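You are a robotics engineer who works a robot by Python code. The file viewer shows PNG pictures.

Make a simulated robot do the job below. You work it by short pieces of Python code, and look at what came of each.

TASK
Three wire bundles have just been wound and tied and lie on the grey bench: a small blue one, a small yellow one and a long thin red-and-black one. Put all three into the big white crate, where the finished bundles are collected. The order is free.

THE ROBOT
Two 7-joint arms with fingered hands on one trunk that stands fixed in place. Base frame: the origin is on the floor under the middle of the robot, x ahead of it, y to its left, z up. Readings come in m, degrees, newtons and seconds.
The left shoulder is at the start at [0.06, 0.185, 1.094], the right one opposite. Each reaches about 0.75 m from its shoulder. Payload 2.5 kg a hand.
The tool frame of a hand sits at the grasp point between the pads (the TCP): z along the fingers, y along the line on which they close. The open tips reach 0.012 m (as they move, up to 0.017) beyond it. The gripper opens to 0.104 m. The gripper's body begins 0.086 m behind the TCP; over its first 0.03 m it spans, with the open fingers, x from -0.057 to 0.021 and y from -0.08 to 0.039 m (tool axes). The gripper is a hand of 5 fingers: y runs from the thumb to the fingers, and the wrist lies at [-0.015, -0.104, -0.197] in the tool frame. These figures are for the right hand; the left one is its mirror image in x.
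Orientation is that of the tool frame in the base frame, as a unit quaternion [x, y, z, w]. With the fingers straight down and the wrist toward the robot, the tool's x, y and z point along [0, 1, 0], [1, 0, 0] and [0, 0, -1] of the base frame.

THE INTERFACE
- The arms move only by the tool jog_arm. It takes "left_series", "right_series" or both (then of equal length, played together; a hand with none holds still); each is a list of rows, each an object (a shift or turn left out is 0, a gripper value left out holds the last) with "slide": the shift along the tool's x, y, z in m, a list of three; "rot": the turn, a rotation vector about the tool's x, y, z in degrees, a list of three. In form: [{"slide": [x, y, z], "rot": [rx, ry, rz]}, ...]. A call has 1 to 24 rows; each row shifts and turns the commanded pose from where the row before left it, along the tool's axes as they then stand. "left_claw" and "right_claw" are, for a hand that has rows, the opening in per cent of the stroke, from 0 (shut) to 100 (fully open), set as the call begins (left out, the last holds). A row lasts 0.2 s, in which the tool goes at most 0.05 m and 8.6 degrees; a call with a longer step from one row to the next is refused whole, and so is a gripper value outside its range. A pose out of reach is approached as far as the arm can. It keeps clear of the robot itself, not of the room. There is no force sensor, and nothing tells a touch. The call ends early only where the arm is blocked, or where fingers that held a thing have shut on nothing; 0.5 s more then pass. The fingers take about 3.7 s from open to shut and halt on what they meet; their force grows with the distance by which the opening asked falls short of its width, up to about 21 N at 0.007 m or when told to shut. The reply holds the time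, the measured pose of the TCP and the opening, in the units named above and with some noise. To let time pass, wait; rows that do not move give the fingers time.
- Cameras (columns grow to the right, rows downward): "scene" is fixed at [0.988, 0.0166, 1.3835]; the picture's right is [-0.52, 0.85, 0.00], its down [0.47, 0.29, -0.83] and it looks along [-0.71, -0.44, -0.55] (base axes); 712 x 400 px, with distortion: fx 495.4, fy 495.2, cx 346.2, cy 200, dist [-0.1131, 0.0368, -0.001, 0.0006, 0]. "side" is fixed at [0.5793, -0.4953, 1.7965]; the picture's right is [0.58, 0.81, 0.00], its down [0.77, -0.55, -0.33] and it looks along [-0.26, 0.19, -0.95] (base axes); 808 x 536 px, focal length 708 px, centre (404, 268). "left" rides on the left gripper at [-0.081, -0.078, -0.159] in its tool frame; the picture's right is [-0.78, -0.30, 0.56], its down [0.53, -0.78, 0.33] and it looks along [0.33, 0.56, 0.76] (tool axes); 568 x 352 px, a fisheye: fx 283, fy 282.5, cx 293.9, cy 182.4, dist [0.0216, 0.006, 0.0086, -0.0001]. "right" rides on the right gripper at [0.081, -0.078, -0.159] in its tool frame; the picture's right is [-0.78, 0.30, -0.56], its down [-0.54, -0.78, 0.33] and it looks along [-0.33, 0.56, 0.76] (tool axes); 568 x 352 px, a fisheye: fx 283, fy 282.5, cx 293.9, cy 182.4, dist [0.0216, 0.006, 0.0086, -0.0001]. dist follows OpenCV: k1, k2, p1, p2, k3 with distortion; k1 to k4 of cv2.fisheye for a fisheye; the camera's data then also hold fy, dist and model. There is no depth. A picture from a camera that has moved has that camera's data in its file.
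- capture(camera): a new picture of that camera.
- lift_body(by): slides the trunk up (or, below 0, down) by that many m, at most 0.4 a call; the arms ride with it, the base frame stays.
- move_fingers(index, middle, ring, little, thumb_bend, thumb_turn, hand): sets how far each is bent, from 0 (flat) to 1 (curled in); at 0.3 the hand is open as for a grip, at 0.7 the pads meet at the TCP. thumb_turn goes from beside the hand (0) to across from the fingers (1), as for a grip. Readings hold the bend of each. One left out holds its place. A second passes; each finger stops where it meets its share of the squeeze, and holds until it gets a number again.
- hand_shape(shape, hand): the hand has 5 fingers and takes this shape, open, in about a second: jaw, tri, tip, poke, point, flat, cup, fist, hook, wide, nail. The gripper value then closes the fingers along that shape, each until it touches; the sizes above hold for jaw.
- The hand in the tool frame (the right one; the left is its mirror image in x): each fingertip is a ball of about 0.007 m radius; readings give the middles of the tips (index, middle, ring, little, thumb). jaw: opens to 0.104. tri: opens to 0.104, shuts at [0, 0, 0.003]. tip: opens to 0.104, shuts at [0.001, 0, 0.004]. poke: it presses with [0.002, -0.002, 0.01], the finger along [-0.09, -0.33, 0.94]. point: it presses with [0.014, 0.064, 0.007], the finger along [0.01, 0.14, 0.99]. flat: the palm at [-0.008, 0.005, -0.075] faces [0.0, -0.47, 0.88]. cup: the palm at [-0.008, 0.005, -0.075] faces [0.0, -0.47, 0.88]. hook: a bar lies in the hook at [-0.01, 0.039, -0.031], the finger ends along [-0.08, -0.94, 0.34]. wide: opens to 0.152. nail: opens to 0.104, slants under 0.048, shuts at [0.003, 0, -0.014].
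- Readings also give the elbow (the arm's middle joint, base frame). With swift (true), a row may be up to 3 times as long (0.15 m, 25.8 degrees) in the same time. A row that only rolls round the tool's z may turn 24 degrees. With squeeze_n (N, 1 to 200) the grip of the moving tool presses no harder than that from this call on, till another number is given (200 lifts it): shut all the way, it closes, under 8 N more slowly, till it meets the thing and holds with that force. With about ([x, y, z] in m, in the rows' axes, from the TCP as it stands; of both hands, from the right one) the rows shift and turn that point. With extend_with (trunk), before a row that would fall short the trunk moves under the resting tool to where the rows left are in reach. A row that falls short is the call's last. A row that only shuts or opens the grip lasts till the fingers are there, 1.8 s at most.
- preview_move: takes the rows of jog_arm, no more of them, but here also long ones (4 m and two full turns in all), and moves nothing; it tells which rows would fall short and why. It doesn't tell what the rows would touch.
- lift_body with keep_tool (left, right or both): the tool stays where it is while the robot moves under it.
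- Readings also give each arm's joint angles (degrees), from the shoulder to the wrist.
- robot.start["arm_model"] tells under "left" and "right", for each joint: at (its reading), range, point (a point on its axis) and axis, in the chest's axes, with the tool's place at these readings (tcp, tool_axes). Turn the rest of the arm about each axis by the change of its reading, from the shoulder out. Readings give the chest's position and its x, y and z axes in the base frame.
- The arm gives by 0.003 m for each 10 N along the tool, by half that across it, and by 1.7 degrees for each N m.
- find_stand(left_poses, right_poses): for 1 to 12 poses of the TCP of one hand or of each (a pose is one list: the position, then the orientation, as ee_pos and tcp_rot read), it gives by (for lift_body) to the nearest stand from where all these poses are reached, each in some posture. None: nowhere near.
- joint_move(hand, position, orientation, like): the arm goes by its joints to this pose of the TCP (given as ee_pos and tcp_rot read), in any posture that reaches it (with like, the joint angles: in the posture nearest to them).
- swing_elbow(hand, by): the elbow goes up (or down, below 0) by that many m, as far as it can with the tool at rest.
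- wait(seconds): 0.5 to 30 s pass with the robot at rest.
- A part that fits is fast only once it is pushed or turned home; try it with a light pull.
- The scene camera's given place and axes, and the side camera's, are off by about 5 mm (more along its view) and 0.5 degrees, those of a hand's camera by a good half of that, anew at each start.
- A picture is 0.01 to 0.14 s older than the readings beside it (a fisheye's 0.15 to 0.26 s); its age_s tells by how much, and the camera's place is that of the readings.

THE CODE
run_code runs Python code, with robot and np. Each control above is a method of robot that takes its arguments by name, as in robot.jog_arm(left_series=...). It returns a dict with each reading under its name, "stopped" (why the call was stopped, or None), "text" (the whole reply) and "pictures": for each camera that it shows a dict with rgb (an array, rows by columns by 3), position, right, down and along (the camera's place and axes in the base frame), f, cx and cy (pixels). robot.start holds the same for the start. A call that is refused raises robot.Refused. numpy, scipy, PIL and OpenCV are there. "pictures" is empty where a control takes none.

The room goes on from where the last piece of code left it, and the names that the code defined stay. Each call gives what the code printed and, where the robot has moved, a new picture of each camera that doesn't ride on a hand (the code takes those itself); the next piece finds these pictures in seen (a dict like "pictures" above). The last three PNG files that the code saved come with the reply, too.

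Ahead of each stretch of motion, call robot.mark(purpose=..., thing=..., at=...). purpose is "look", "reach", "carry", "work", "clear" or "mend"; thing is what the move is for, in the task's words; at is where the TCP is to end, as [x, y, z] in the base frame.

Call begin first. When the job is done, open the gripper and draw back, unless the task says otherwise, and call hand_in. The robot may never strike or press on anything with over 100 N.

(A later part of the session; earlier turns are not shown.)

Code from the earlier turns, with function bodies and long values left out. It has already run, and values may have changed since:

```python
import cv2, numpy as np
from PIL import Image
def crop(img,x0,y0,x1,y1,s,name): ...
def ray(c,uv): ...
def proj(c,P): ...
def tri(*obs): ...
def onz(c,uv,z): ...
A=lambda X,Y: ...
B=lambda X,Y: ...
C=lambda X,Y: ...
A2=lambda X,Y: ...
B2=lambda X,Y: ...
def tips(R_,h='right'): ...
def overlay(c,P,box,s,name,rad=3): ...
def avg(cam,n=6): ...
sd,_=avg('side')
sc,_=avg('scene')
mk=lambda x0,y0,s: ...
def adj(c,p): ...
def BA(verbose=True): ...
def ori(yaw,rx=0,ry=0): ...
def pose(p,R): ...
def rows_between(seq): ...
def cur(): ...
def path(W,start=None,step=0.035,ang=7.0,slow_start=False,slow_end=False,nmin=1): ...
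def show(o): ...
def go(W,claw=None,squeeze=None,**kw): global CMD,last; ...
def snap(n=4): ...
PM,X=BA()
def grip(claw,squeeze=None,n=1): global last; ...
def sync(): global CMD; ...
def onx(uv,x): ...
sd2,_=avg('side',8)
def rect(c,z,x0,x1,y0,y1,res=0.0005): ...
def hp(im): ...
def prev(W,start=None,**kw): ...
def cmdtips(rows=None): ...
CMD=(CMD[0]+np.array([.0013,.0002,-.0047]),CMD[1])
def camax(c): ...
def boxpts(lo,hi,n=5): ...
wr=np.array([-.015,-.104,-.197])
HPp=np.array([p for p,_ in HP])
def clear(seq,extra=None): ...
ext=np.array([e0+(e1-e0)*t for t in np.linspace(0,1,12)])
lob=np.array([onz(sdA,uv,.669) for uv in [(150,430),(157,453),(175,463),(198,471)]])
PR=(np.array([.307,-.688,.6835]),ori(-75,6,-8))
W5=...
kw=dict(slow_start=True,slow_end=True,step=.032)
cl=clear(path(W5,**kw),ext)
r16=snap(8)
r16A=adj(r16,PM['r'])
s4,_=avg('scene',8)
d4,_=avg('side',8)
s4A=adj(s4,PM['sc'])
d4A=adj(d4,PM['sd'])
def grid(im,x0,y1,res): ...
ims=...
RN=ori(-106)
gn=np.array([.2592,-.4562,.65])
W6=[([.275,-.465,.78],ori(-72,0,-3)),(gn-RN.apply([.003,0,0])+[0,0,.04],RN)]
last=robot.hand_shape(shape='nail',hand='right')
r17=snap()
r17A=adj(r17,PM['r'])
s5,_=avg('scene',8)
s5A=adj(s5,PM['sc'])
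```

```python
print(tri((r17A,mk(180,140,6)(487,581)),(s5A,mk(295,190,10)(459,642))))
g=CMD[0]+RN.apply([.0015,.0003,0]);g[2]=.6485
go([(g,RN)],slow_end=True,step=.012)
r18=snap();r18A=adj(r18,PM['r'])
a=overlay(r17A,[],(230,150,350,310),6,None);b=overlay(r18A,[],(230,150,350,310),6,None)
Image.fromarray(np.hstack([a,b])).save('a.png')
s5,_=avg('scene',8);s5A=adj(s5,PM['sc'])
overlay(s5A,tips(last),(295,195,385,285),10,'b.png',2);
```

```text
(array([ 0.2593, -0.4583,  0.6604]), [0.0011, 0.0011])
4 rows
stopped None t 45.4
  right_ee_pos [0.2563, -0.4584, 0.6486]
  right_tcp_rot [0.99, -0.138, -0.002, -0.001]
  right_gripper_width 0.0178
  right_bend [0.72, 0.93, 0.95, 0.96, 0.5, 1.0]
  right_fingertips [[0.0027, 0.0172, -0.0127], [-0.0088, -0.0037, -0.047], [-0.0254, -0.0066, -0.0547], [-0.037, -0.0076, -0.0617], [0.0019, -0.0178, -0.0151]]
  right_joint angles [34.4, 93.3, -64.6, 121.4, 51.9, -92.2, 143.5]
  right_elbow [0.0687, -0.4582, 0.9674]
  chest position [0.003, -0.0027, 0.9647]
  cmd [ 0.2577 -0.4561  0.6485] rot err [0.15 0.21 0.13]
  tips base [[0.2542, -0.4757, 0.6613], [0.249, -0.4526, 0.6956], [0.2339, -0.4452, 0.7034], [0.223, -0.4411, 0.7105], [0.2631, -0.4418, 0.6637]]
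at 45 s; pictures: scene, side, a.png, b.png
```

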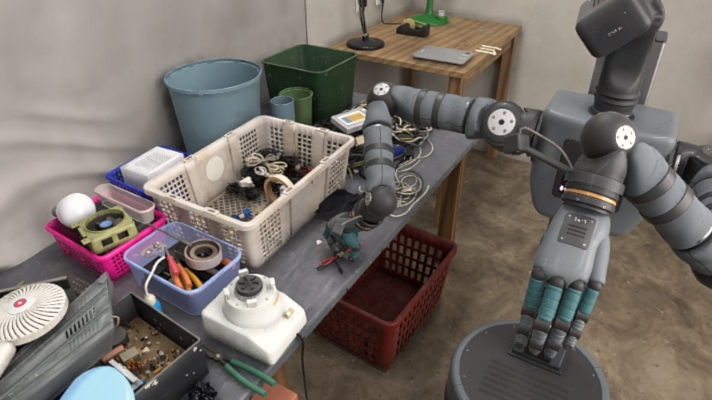

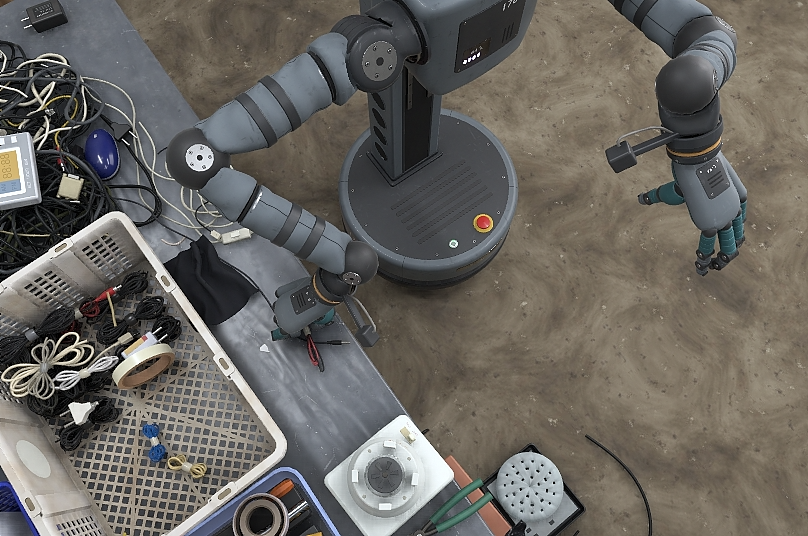

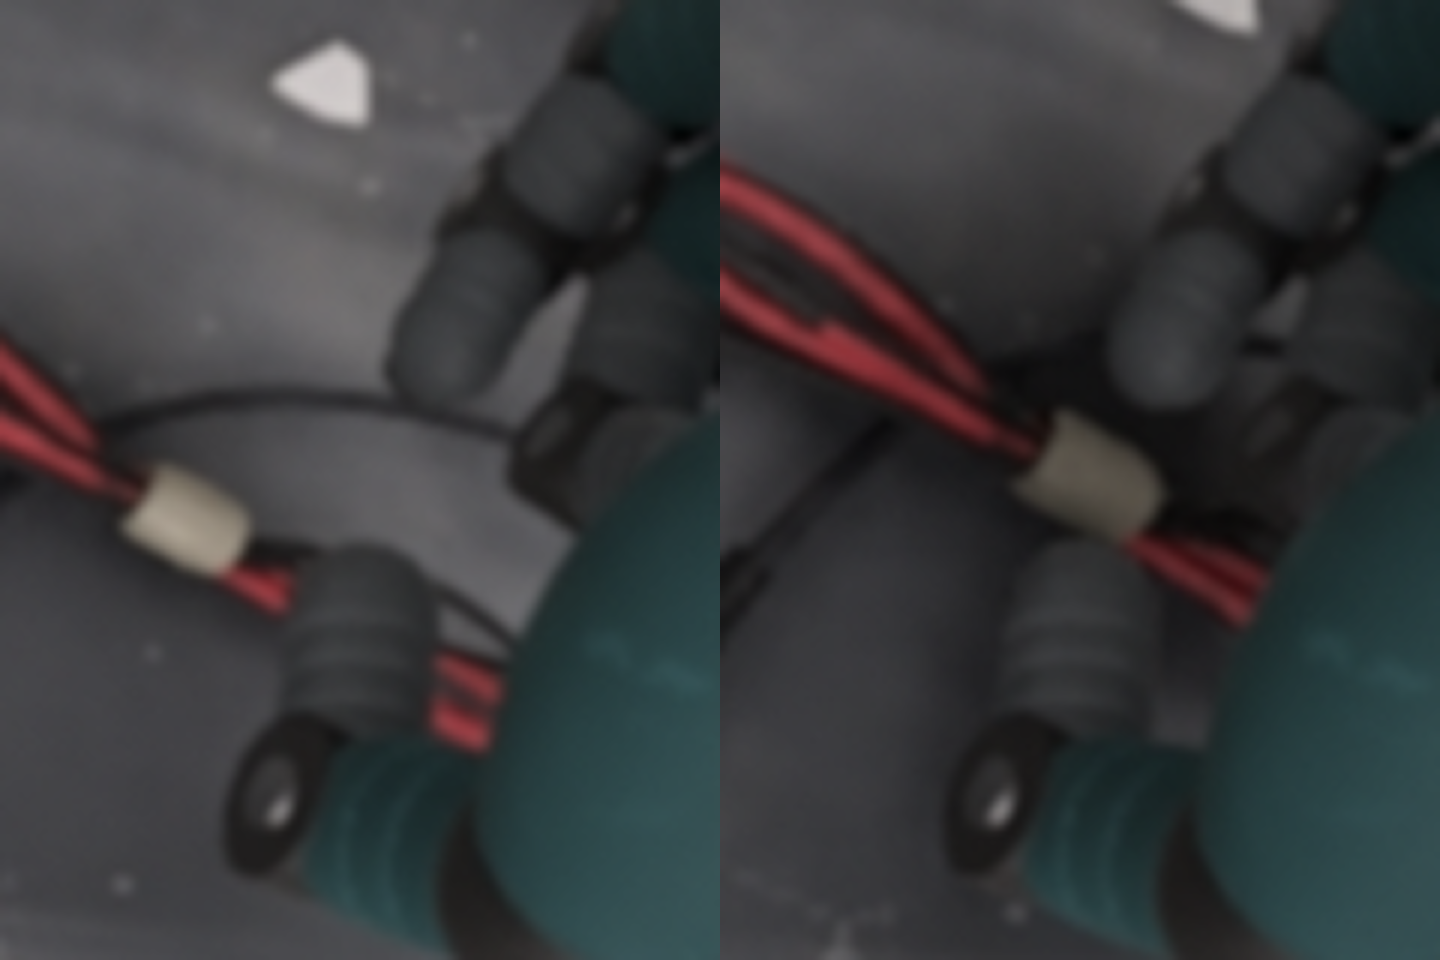

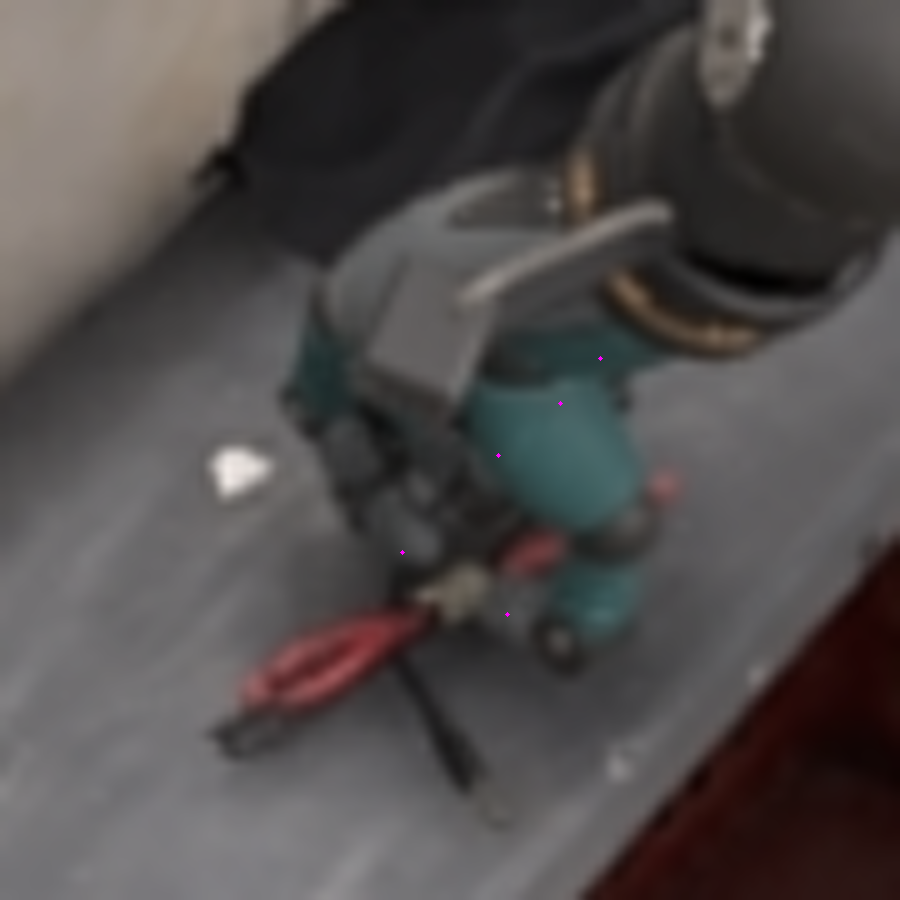

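```python
g=CMD[0]+RN.apply([.001,-.001,0]);g[2]=.6443
go([(g,RN)],step=.005)
r19=snap();r19A=adj(r19,PM['r'])
a=overlay(r18A,[],(230,150,350,310),6,None);b=overlay(r19A,[],(230,150,350,310),6,None)
Image.fromarray(np.hstack([b,np.clip(128+3*(b.astype(int)-a),0,255).astype(np.uint8)])).save('a.png')
```

```text
1 rows
stopped None t 45.8
  right_ee_pos [0.2577, -0.4569, 0.6454]
  right_tcp_rot [0.99, -0.139, -0.002, -0.001]
  right_gripper_width 0.0183
  right_bend [0.72, 0.93, 0.95, 0.96, 0.5, 1.0]
  right_fingertips [[0.0027, 0.0171, -0.0138], [-0.0088, -0.0037, -0.047], [-0.0254, -0.0066, -0.0547], [-0.037, -0.0076, -0.0617], [0.0019, -0.0178, -0.0151]]
  right_joint angles [34.3, 92.3, -64.7, 120.8, 51.5, -92.5, 143.7]
  right_elbow [0.0708, -0.4569, 0.9649]
  chest position [0.0029, -0.0026, 0.9648]
  cmd [ 0.2589 -0.4554  0.6443] rot err [0.15 0.21 0.02]
  tips base [[0.2556, -0.4741, 0.6592], [0.2504, -0.451, 0.6924], [0.2353, -0.4437, 0.7002], [0.2245, -0.4396, 0.7073], [0.2645, -0.4403, 0.6605]]
at 46 s; pictures: scene, side, a.png
```

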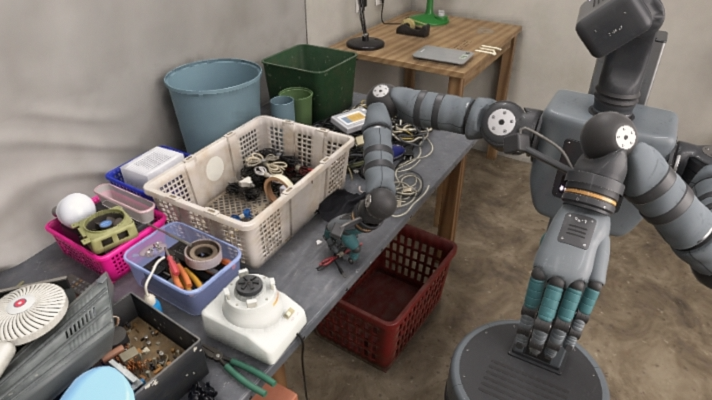

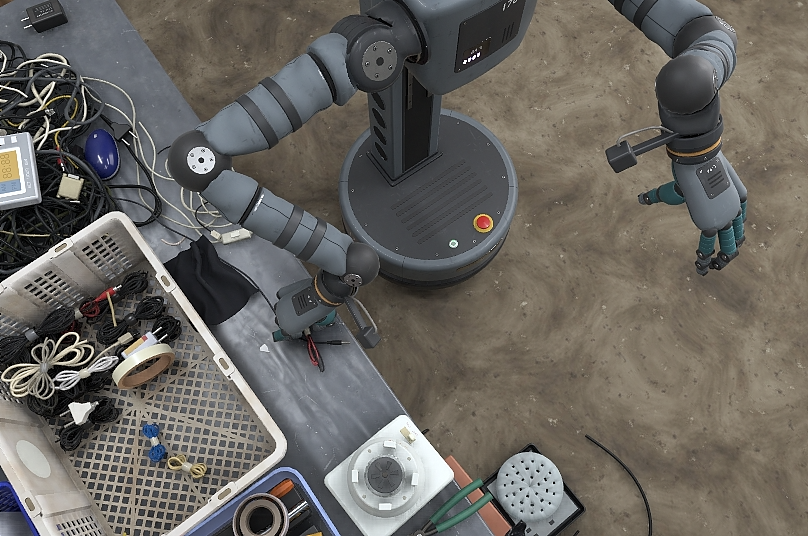

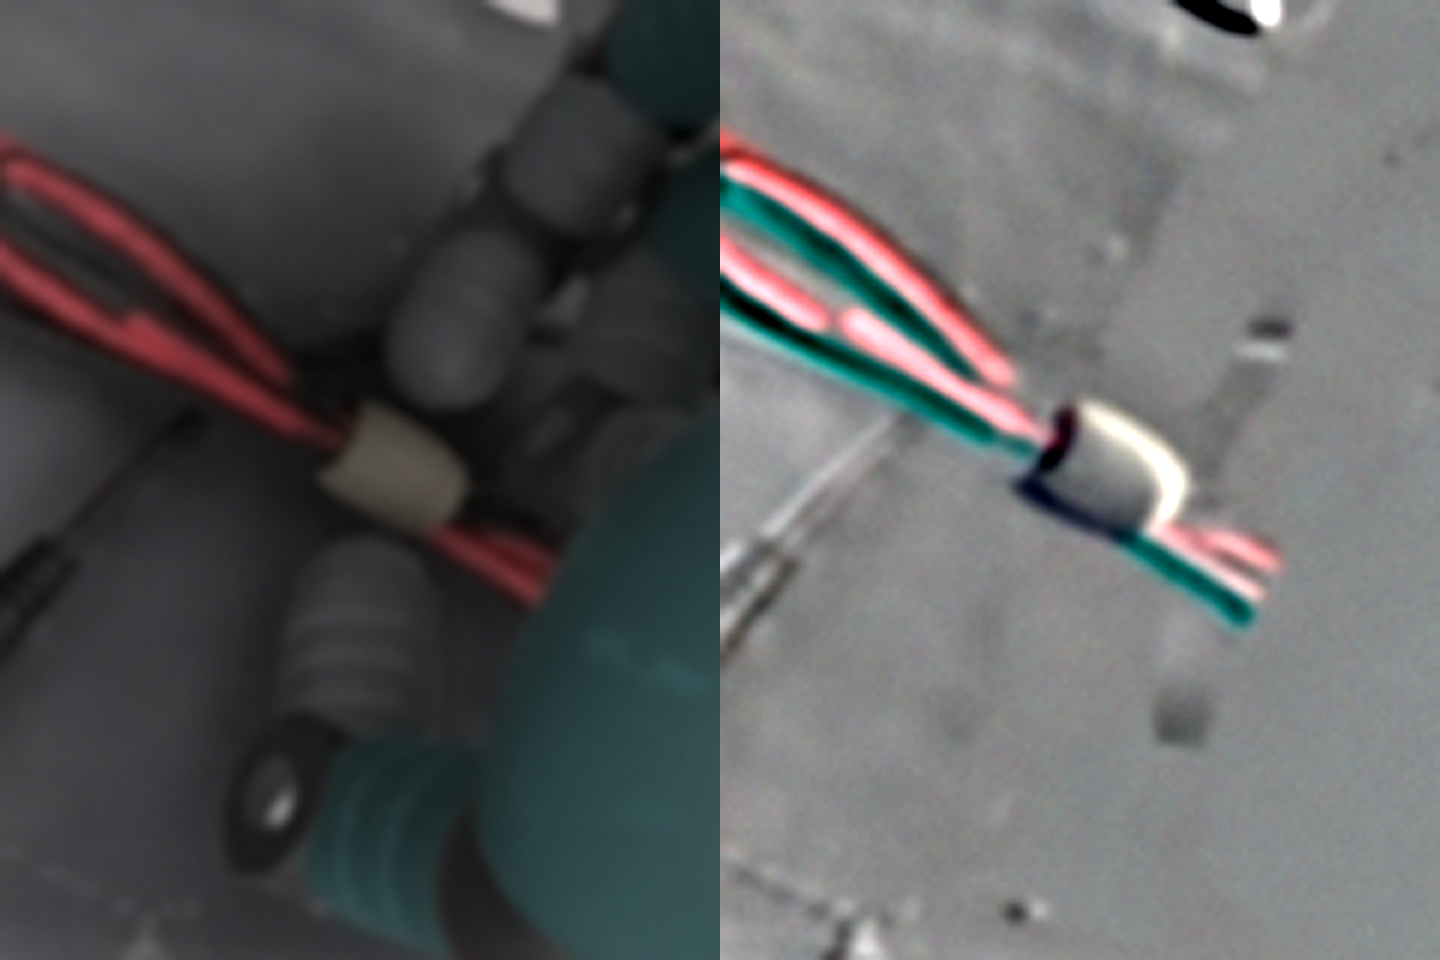

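```python
print(r19['position']-r18['position'], snap(1)['position']-r18['position'])
g=CMD[0].copy();g[2]=.6423
go([(g,RN)],step=.005,nmin=2)
r20=snap();r20A=adj(r20,PM['r']);print(r20['position']-r19['position'])
a=overlay(r19A,[],(230,150,350,310),6,None);b=overlay(r20A,[],(230,150,350,310),6,None)
Image.fromarray(np.hstack([b,np.clip(128+3*(b.astype(int)-a),0,255).astype(np.uint8)])).save('a.png')
```

```text
[ 0.0009  0.0005 -0.0037] [ 0.0009  0.0005 -0.0037]
2 rows
stopped None t 46.4
  right_ee_pos [0.258, -0.4572, 0.6454]
  right_tcp_rot [0.99, -0.138, -0.001, 0.002]
  right_gripper_width 0.0188
  right_bend [0.72, 0.93, 0.95, 0.96, 0.5, 1.0]
  right_fingertips [[0.0035, 0.0165, -0.0135], [-0.0088, -0.0037, -0.047], [-0.0254, -0.0066, -0.0547], [-0.037, -0.0076, -0.0617], [0.0019, -0.0178, -0.0151]]
  right_joint angles [34.1, 92.2, -64.8, 120.6, 51.2, -92.3, 143.9]
  right_elbow [0.0733, -0.4551, 0.9635]
  chest position [0.0019, -0.0016, 0.9649]
  cmd [ 0.2589 -0.4554  0.6423] rot err [-0.21  0.15  0.13]
  tips base [[0.2569, -0.474, 0.659], [0.2507, -0.4511, 0.6924], [0.2355, -0.4437, 0.7001], [0.2246, -0.4395, 0.7071], [0.2647, -0.4405, 0.6604]]
[-0.0017  0.0003 -0.0015]
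at 46 s; pictures: scene, side, a.png
```

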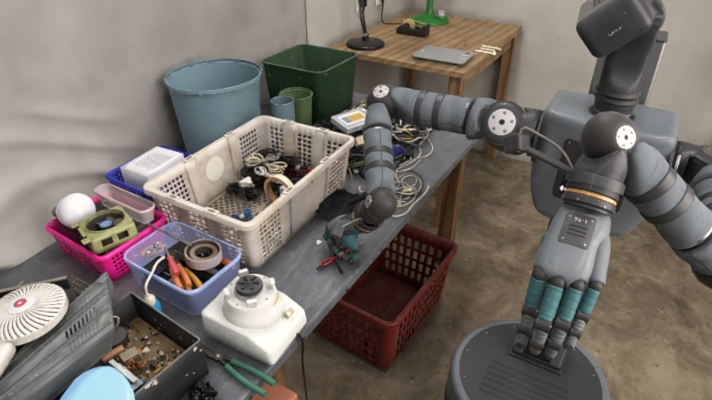

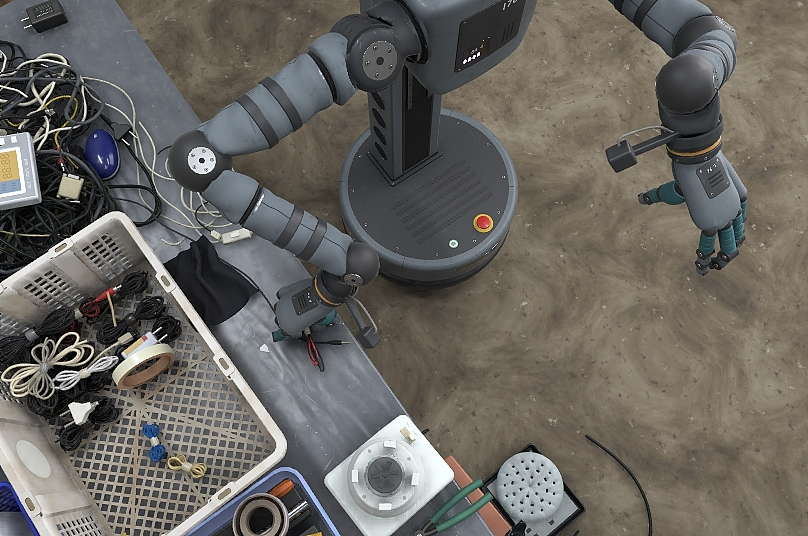

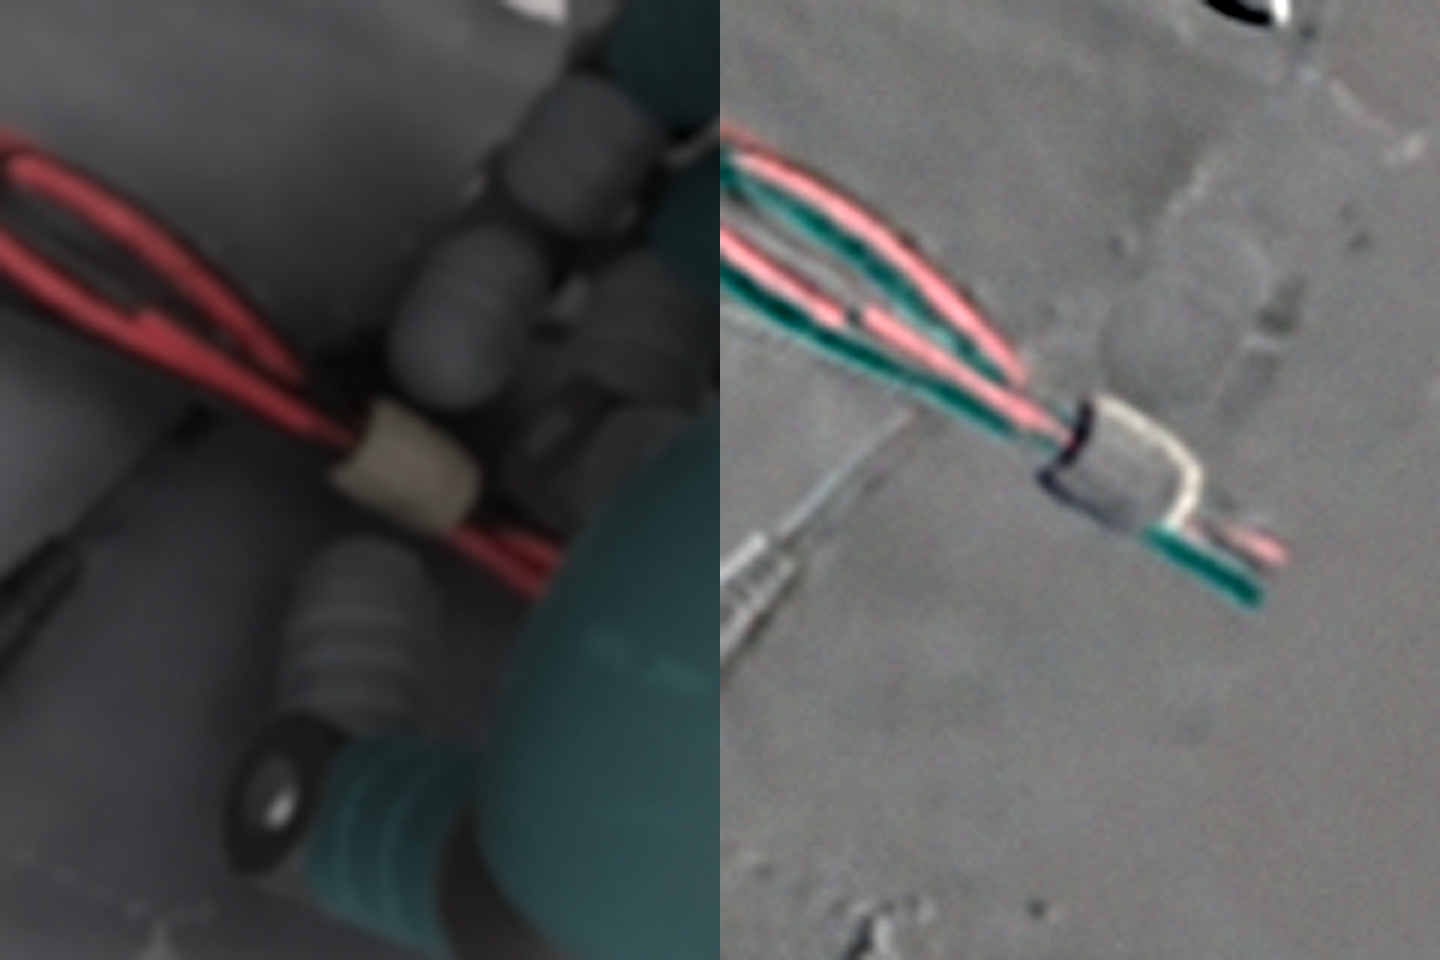

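```python
grip(0,5)
r21=snap();r21A=adj(r21,PM['r'])
def br(im): return (255*(im/255.)**.7).astype(np.uint8)
a=overlay(r20A,[],(230,150,350,310),6,None);b=overlay(r21A,[],(230,150,350,310),6,None)
Image.fromarray(br(np.hstack([a,b]))).save('a.png')
s5,_=avg('scene',8);s5A=adj(s5,PM['sc'])
overlay(s5A,tips(last),(295,195,385,285),10,'b.png',2);
```

```text
stopped None t 50.1
  right_ee_pos [0.2581, -0.4577, 0.643]
  right_tcp_rot [0.99, -0.139, -0.001, 0.003]
  right_gripper_width 0.011
  right_bend [0.73, 0.96, 0.98, 0.99, 0.53, 1.0]
  right_fingertips [[0.0031, 0.0145, -0.0154], [-0.0091, -0.0035, -0.051], [-0.0248, -0.007, -0.0591], [-0.0359, -0.0082, -0.0659], [0.0032, -0.0048, -0.0171]]
  right_joint angles [34.0, 92.1, -64.9, 120.5, 51.1, -92.3, 144.0]
  right_elbow [0.0733, -0.4551, 0.9635]
  chest position [0.002, -0.002, 0.9648]
  cmd [ 0.2589 -0.4554  0.6423] rot err [-0.32  0.16  0.02]
  tips base [[0.2571, -0.4724, 0.6585], [0.2505, -0.4515, 0.694], [0.2364, -0.4438, 0.7021], [0.226, -0.4396, 0.7089], [0.2625, -0.4539, 0.6601]]
at 50 s; pictures: scene, side, a.png, b.png
```

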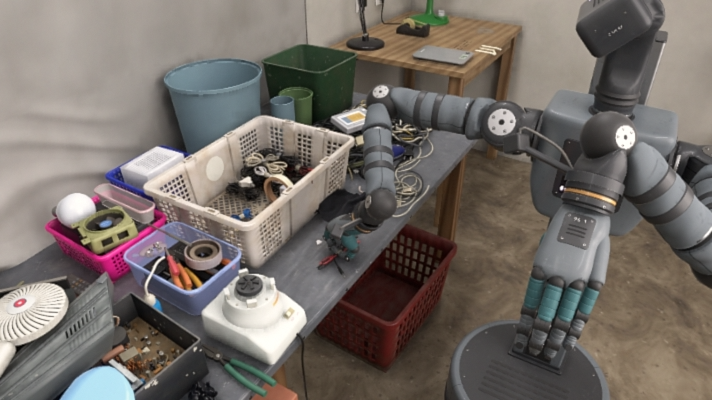

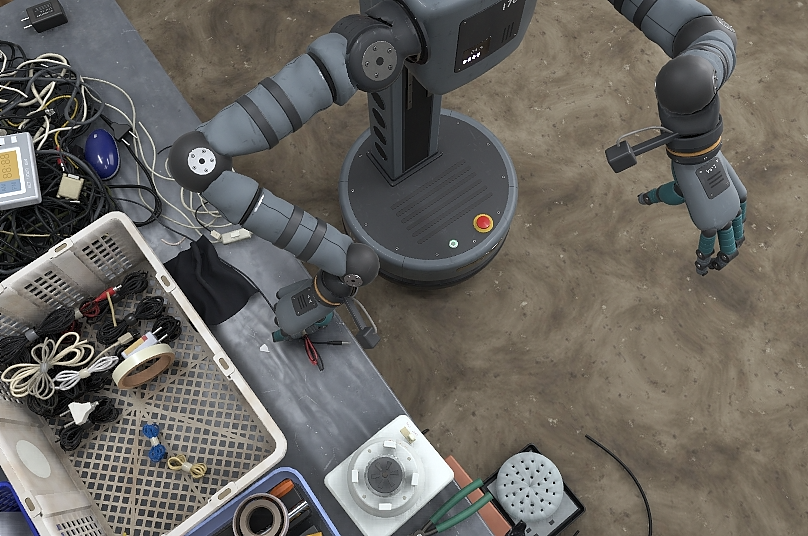

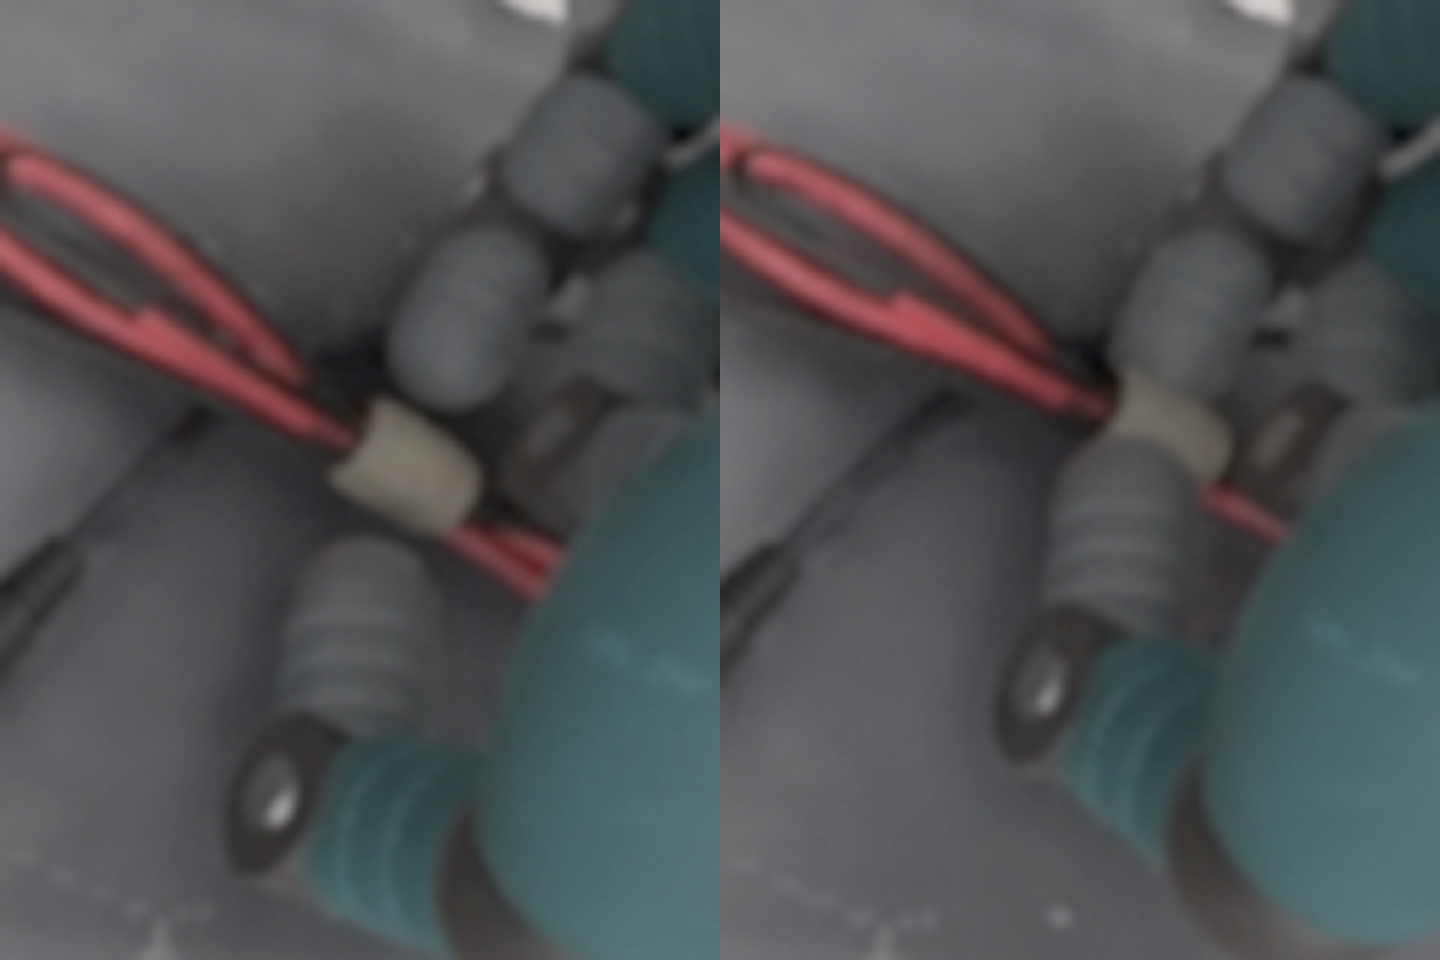

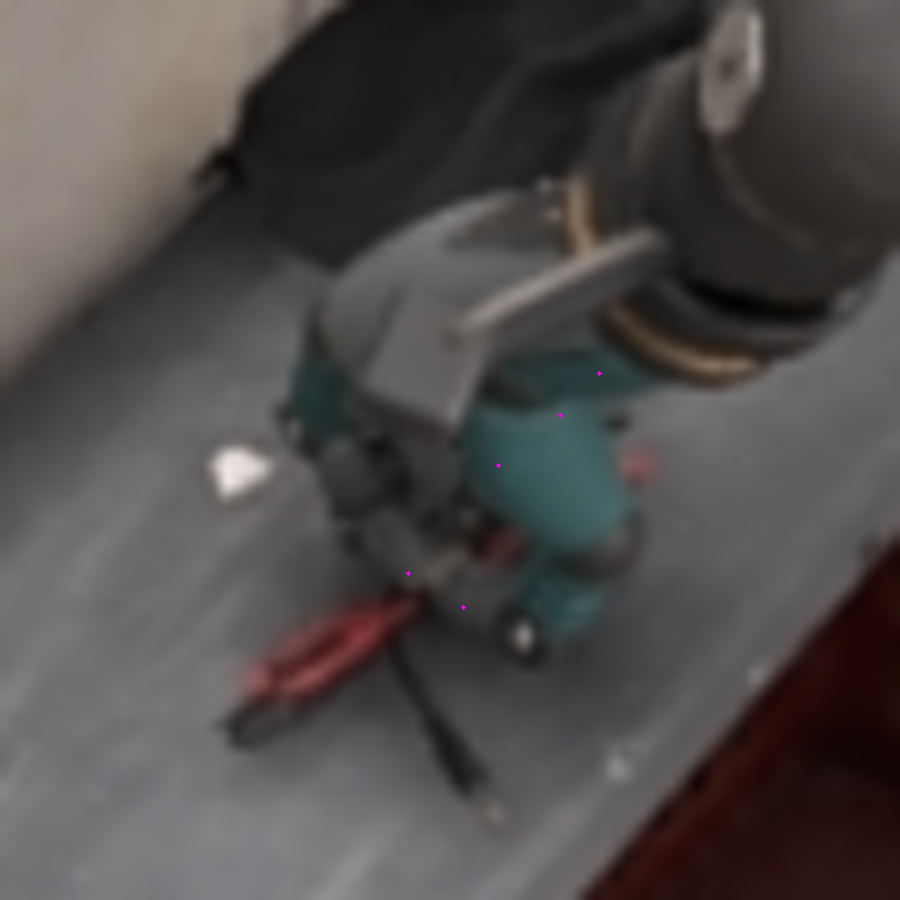

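```python
robot.mark(purpose='carry',thing='long thin red-and-black wire bundle',at=[0.305,-0.692,0.655])
go([(CMD[0]+[0,0,.032],RN)],step=.0081)
r22=snap();r22A=adj(r22,PM['r'])
a=overlay(r21A,[],(190,140,350,300),4.5,None);b=overlay(r22A,[],(190,140,350,300),4.5,None)
Image.fromarray(br(np.hstack([a,b]))).save('a.png')
s5,_=avg('scene',8);s5A=adj(s5,PM['sc'])
Image.fromarray(br(overlay(s5A,tips(last),(295,195,385,285),10,None,2))).save('b.png')
```

```text
4 rows
stopped None t 51.3
  right_ee_pos [0.2586, -0.4567, 0.6738]
  right_tcp_rot [0.99, -0.139, -0.002, -0.002]
  right_gripper_width 0.0098
  right_bend [0.73, 1.0, 1.0, 1.0, 0.53, 1.0]
  right_fingertips [[0.0031, 0.0145, -0.0154], [-0.0081, -0.0029, -0.0575], [-0.0251, -0.0052, -0.0639], [-0.0371, -0.0052, -0.0694], [0.0022, -0.0053, -0.0159]]
  right_joint angles [36.4, 95.6, -61.9, 123.7, 55.1, -95.0, 141.5]
  right_elbow [0.0636, -0.4553, 0.9767]
  chest position [0.0028, -0.0026, 0.9653]
  cmd [ 0.2589 -0.4554  0.6743] rot err [0.26 0.2  0.02]
  tips base [[0.2576, -0.4716, 0.6891], [0.2518, -0.4519, 0.7313], [0.2361, -0.4451, 0.7378], [0.2246, -0.4418, 0.7434], [0.2622, -0.4523, 0.6897]]
at 51 s; pictures: scene, side, a.png, b.png
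```

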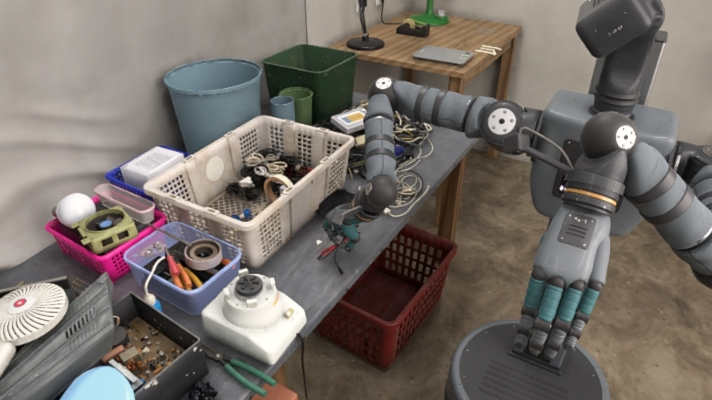

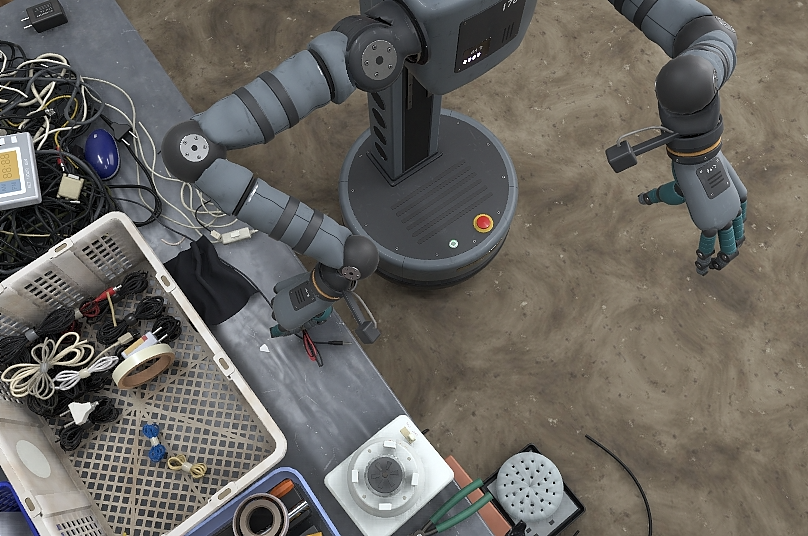

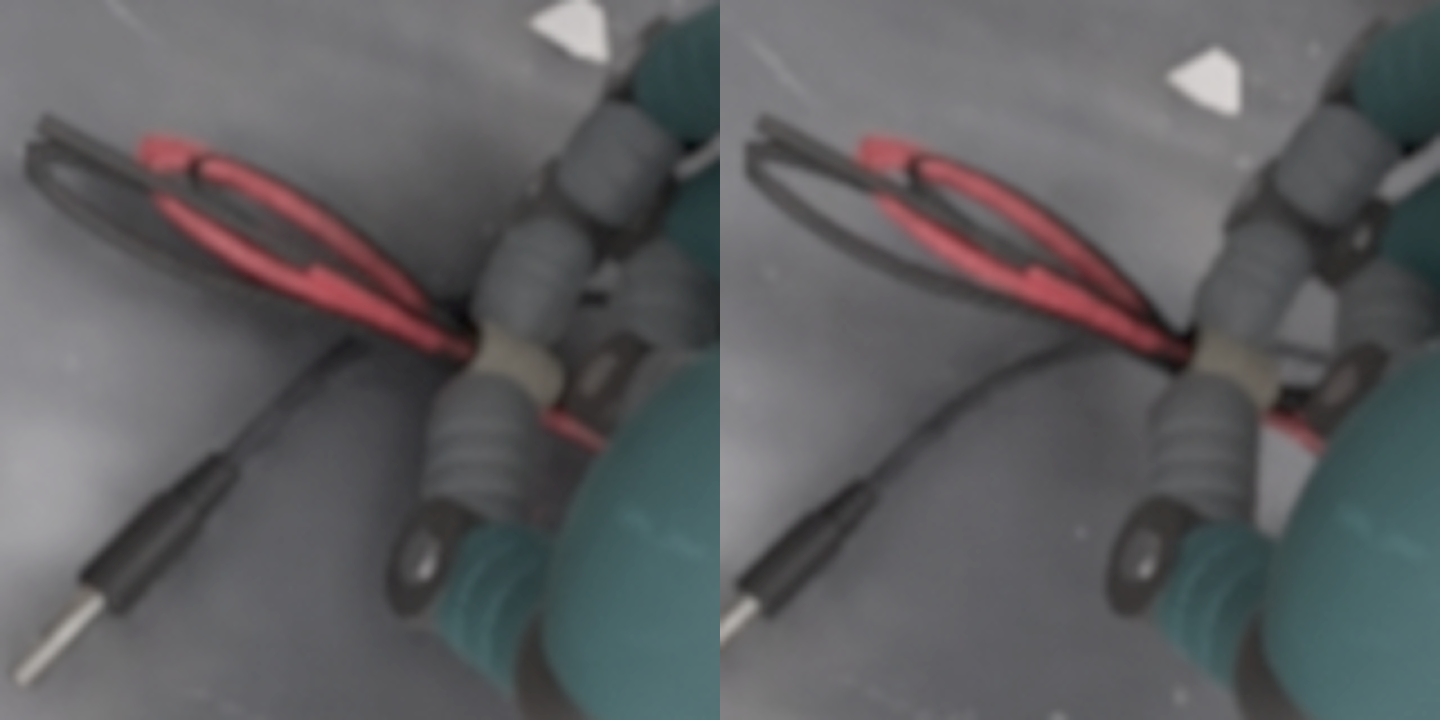

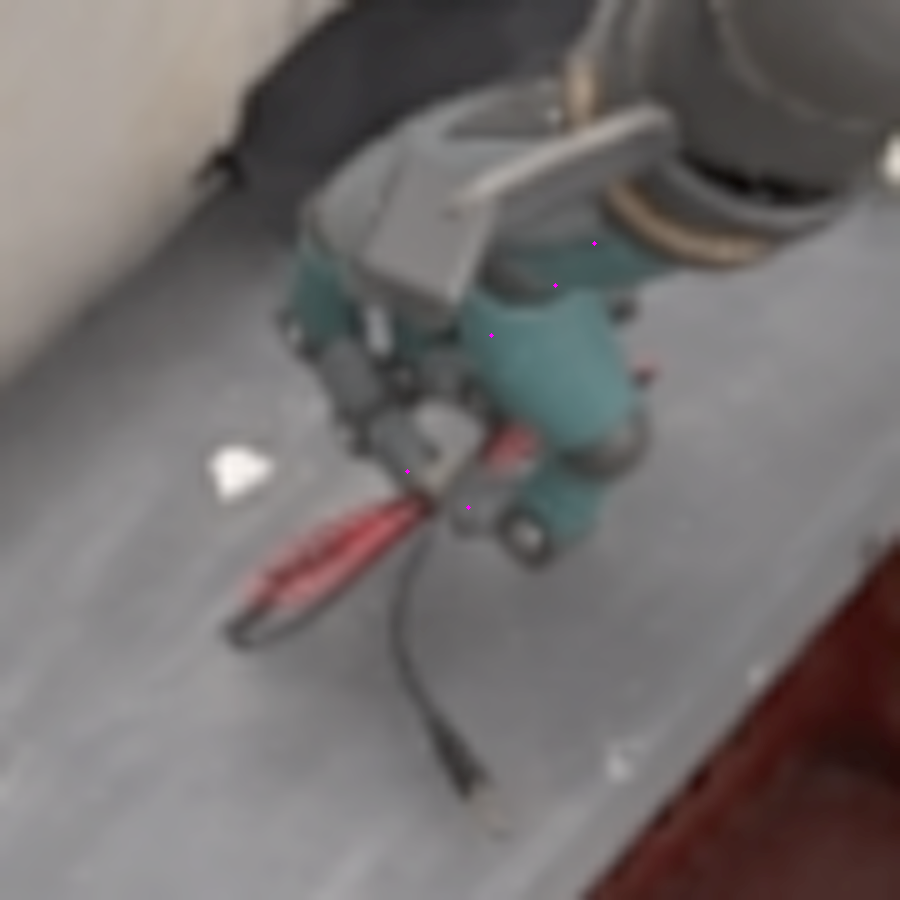

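```python
ext=np.array([[t,.005-.1*(t-.002),-.014] for t in np.linspace(-.066,.074,12)])
HPp2=np.vstack([boxpts([-.008,-.045,-.03],[.012,.035,-.004]),boxpts([-.058,-.05,-.086],[.024,.062,-.025]),HPp[250:]])
HPp=HPp2
for P_,o_ in [([.30,-.685,.657],(-70,10,0)),([.295,-.68,.657],(-70,12,0)),([.295,-.675,.657],(-70,14,0)),([.295,-.68,.657],(-66,12,2)),([.29,-.68,.657],(-72,13,2))]:
    R_=ori(*o_);Q=P_+R_.apply(ext);H=P_+R_.apply(HPp)
    print(P_,o_,clear([(np.array(P_),R_)],ext),Q[0].round(3),Q[-1].round(3),np.linalg.norm(Q[:,None,:2]-lob[None,:,:2],axis=2).min(0).round(3),'minx',H[H[:,2]<.78][:,0].min().round(3),'reach',np.linalg.norm(P_+R_.apply(wr)-[.06,-.187,.965]).round(3))
PR=(np.array([.295,-.681,.657]),ori(-68,12,1))
W7=[([.262,-.463,.74],ori(-101,1)),([.272,-.515,.825],ori(-90,4)),([.283,-.595,.845],ori(-79,8)),([.293,-.675,.80],ori(-70,11,1)),([.295,-.684,.73],PR[1]),PR]
kw=dict(slow_start=True,slow_end=True,step=.024)
cl=clear(path(W7,**kw),ext);print(cl);prev(W7,**kw)
```

```text
[0.3, -0.685, 0.657] (-70, 10, 0) [0.018] [ 0.243 -0.721  0.669] [ 0.37  -0.66   0.671] [0.024 0.047 0.046 0.039] minx 0.225 reach 0.493
[0.295, -0.68, 0.657] (-70, 12, 0) [0.02] [ 0.238 -0.716  0.668] [ 0.365 -0.655  0.671] [0.03  0.054 0.052 0.045] minx 0.221 reach 0.493
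[0.295, -0.675, 0.657] (-70, 14, 0) [0.022] [ 0.238 -0.712  0.668] [ 0.365 -0.651  0.671] [0.034 0.058 0.056 0.049] minx 0.222 reach 0.496
[0.295, -0.68, 0.657] (-66, 12, 2) [0.022] [ 0.24  -0.72   0.666] [ 0.363 -0.651  0.674] [0.026 0.051 0.052 0.047] minx 0.215 reach 0.494
[0.29, -0.68, 0.657] (-72, 13, 2) [0.027] [ 0.231 -0.714  0.666] [ 0.36  -0.659  0.674] [0.034 0.056 0.054 0.046] minx 0.215 reach 0.494
[0.055, 0.052, 0.048, 0.045, 0.041, 0.034, 0.024, 0.024, 0.03, 0.027, 0.033, 0.039, 0.043, 0.041, 0.036, 0.039, 0.04, 0.039, 0.038, 0.036, 0.033, 0.03, 0.027, 0.021]
23 every row is in reach
  wrist dist [0.285, 0.282, 0.277, 0.273, 0.272, 0.275, 0.283, 0.295, 0.312, 0.334, 0.357, 0.381, 0.405, 0.428, 0.448, 0.467, 0.479, 0.484, 0.487, 0.489, 0.491, 0.493, 0.494, 0.494]
at 51 s; pictures: scene, side
```

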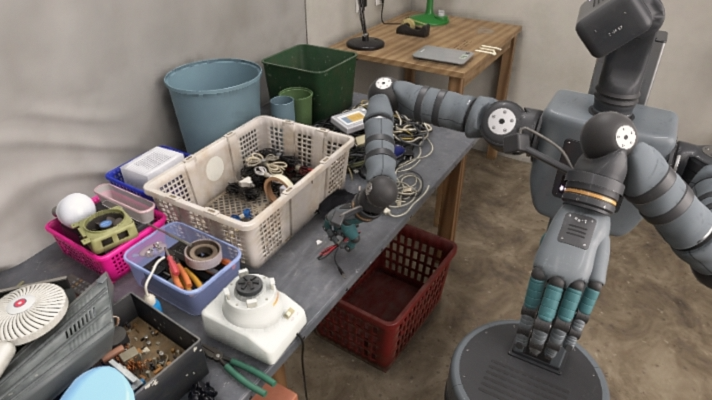

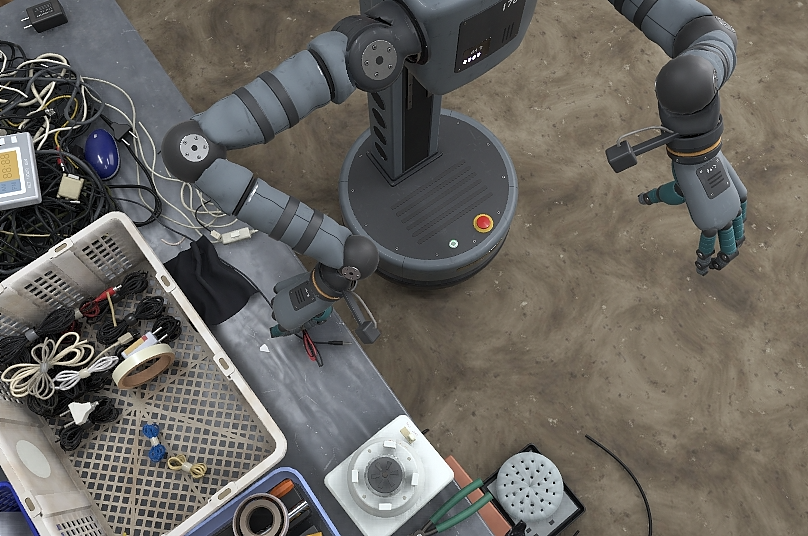

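```python
PR=(np.array([.299,-.681,.656]),ori(-68,12,1))
W7[3]=([.296,-.675,.80],W7[3][1]);W7[4]=([.299,-.684,.73],PR[1]);W7[5]=PR
assert min(clear(path(W7,**kw),ext))>.015
robot.mark(purpose='carry',thing='long thin red-and-black wire bundle',at=PR[0].tolist())
go(W7,**kw)
print([l for l in last['text'].split('\n') if 'reach' in l])
r23=snap()
crop(br(r23['rgb']),0,0,568,352,2.5,'a.png')
```

```text
23 rows
stopped None t 56.9
  right_ee_pos [0.2989, -0.6811, 0.6545]
  right_tcp_rot [0.976, 0.189, -0.012, -0.104]
  right_gripper_width 0.0098
  right_bend [0.73, 1.0, 1.0, 1.0, 0.53, 1.0]
  right_fingertips [[0.0031, 0.0145, -0.0154], [-0.0081, -0.0029, -0.0575], [-0.0251, -0.0052, -0.0639], [-0.0371, -0.0052, -0.0694], [0.0022, -0.0053, -0.0159]]
  right_joint angles [35.3, 87.1, -57.2, 48.7, 89.4, -49.8, 34.1]
  right_elbow [0.0875, -0.4564, 0.9468]
  chest position [0.0041, -0.0029, 0.9658]
  cmd [ 0.299 -0.681  0.656] rot err [-0.04  0.07 -0.07]
  tips base [[0.3081, -0.6962, 0.6666], [0.2939, -0.6929, 0.7112], [0.2777, -0.6984, 0.7177], [0.2669, -0.704, 0.7229], [0.3, -0.6786, 0.6712]]
[]
at 57 s; pictures: scene, side, a.png
```

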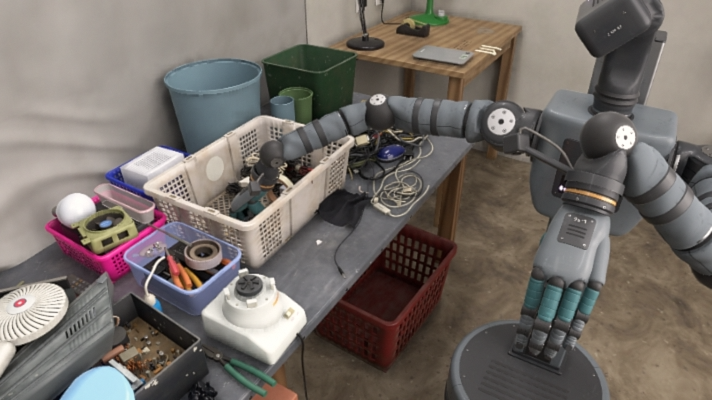

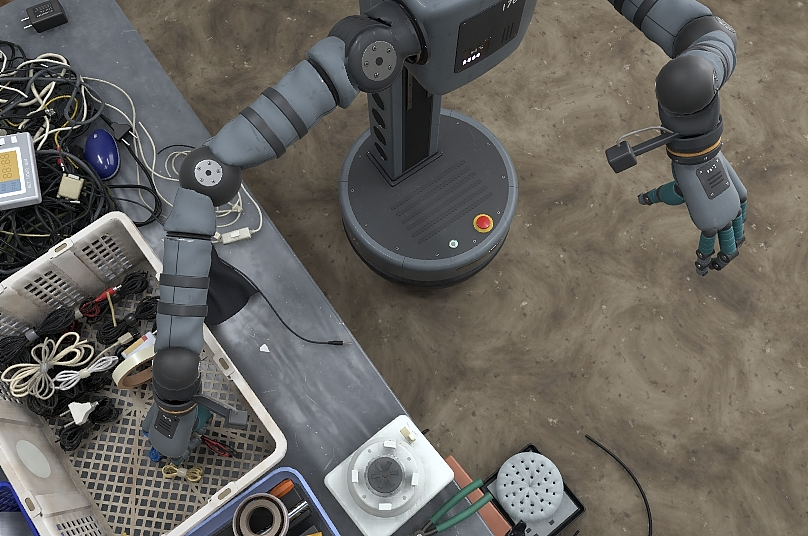

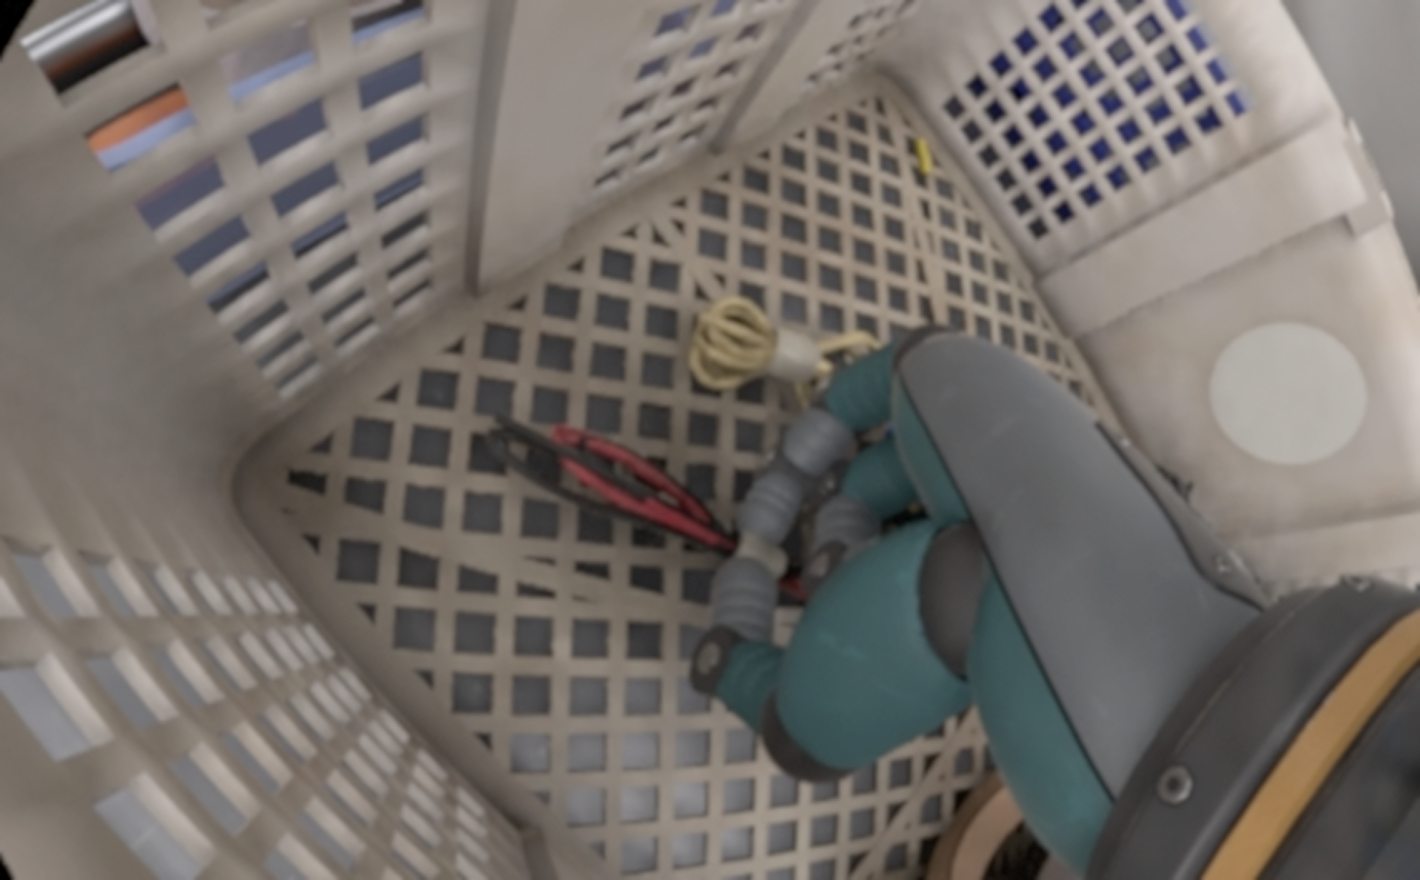

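```python
END=(np.array([.30,-.47,.91]),ori(-45))
W8=[([.299,-.688,.72],PR[1]),([.30,-.68,.83],ori(-65,8)),([.30,-.59,.895],ori(-55,3)),END]
cl=clear(path(W8,slow_start=True),boxpts([-.005,-.062,-.02],[.01,.065,.008],3));print(cl);prev(W8,slow_start=True)
assert min(cl[1:])>.012
robot.mark(purpose='clear',thing='long thin red-and-black wire bundle',at=END[0].tolist())
grip(24)
assert last['right_gripper_width']>.02
go(W8,claw=100,slow_start=True)
d6,_=avg('side',6);s6,_=avg('scene',6)
crop(d6['rgb'],0,190,430,536,3,'a.png')
def df(a,b):
    a=a.astype(float);b=b.astype(float);b*=np.median(a)/np.median(b)
    return np.clip(np.abs(a-b)*3,0,255).astype(np.uint8)
Image.fromarray(df(sd['rgb'],d6['rgb'])).save('b.png');Image.fromarray(df(sc['rgb'],s6['rgb'])).save('c.png')
```

```text
[0.009, 0.011, 0.015, 0.02, 0.024, 0.026, 0.027, 0.034, 0.045, 0.061, 0.07, 0.077, 0.081, 0.086, 0.099]
14 every row is in reach
  wrist dist [0.496, 0.496, 0.496, 0.495, 0.493, 0.489, 0.484, 0.477, 0.459, 0.435, 0.409, 0.382, 0.355, 0.33, 0.305]
Traceback (most recent call last):
  File "code39", line 5, in <module>
    assert min(cl[1:])>.012
           ^^^^^^^^^^^^^^^^
AssertionError
at 57 s; pictures: scene, side
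```

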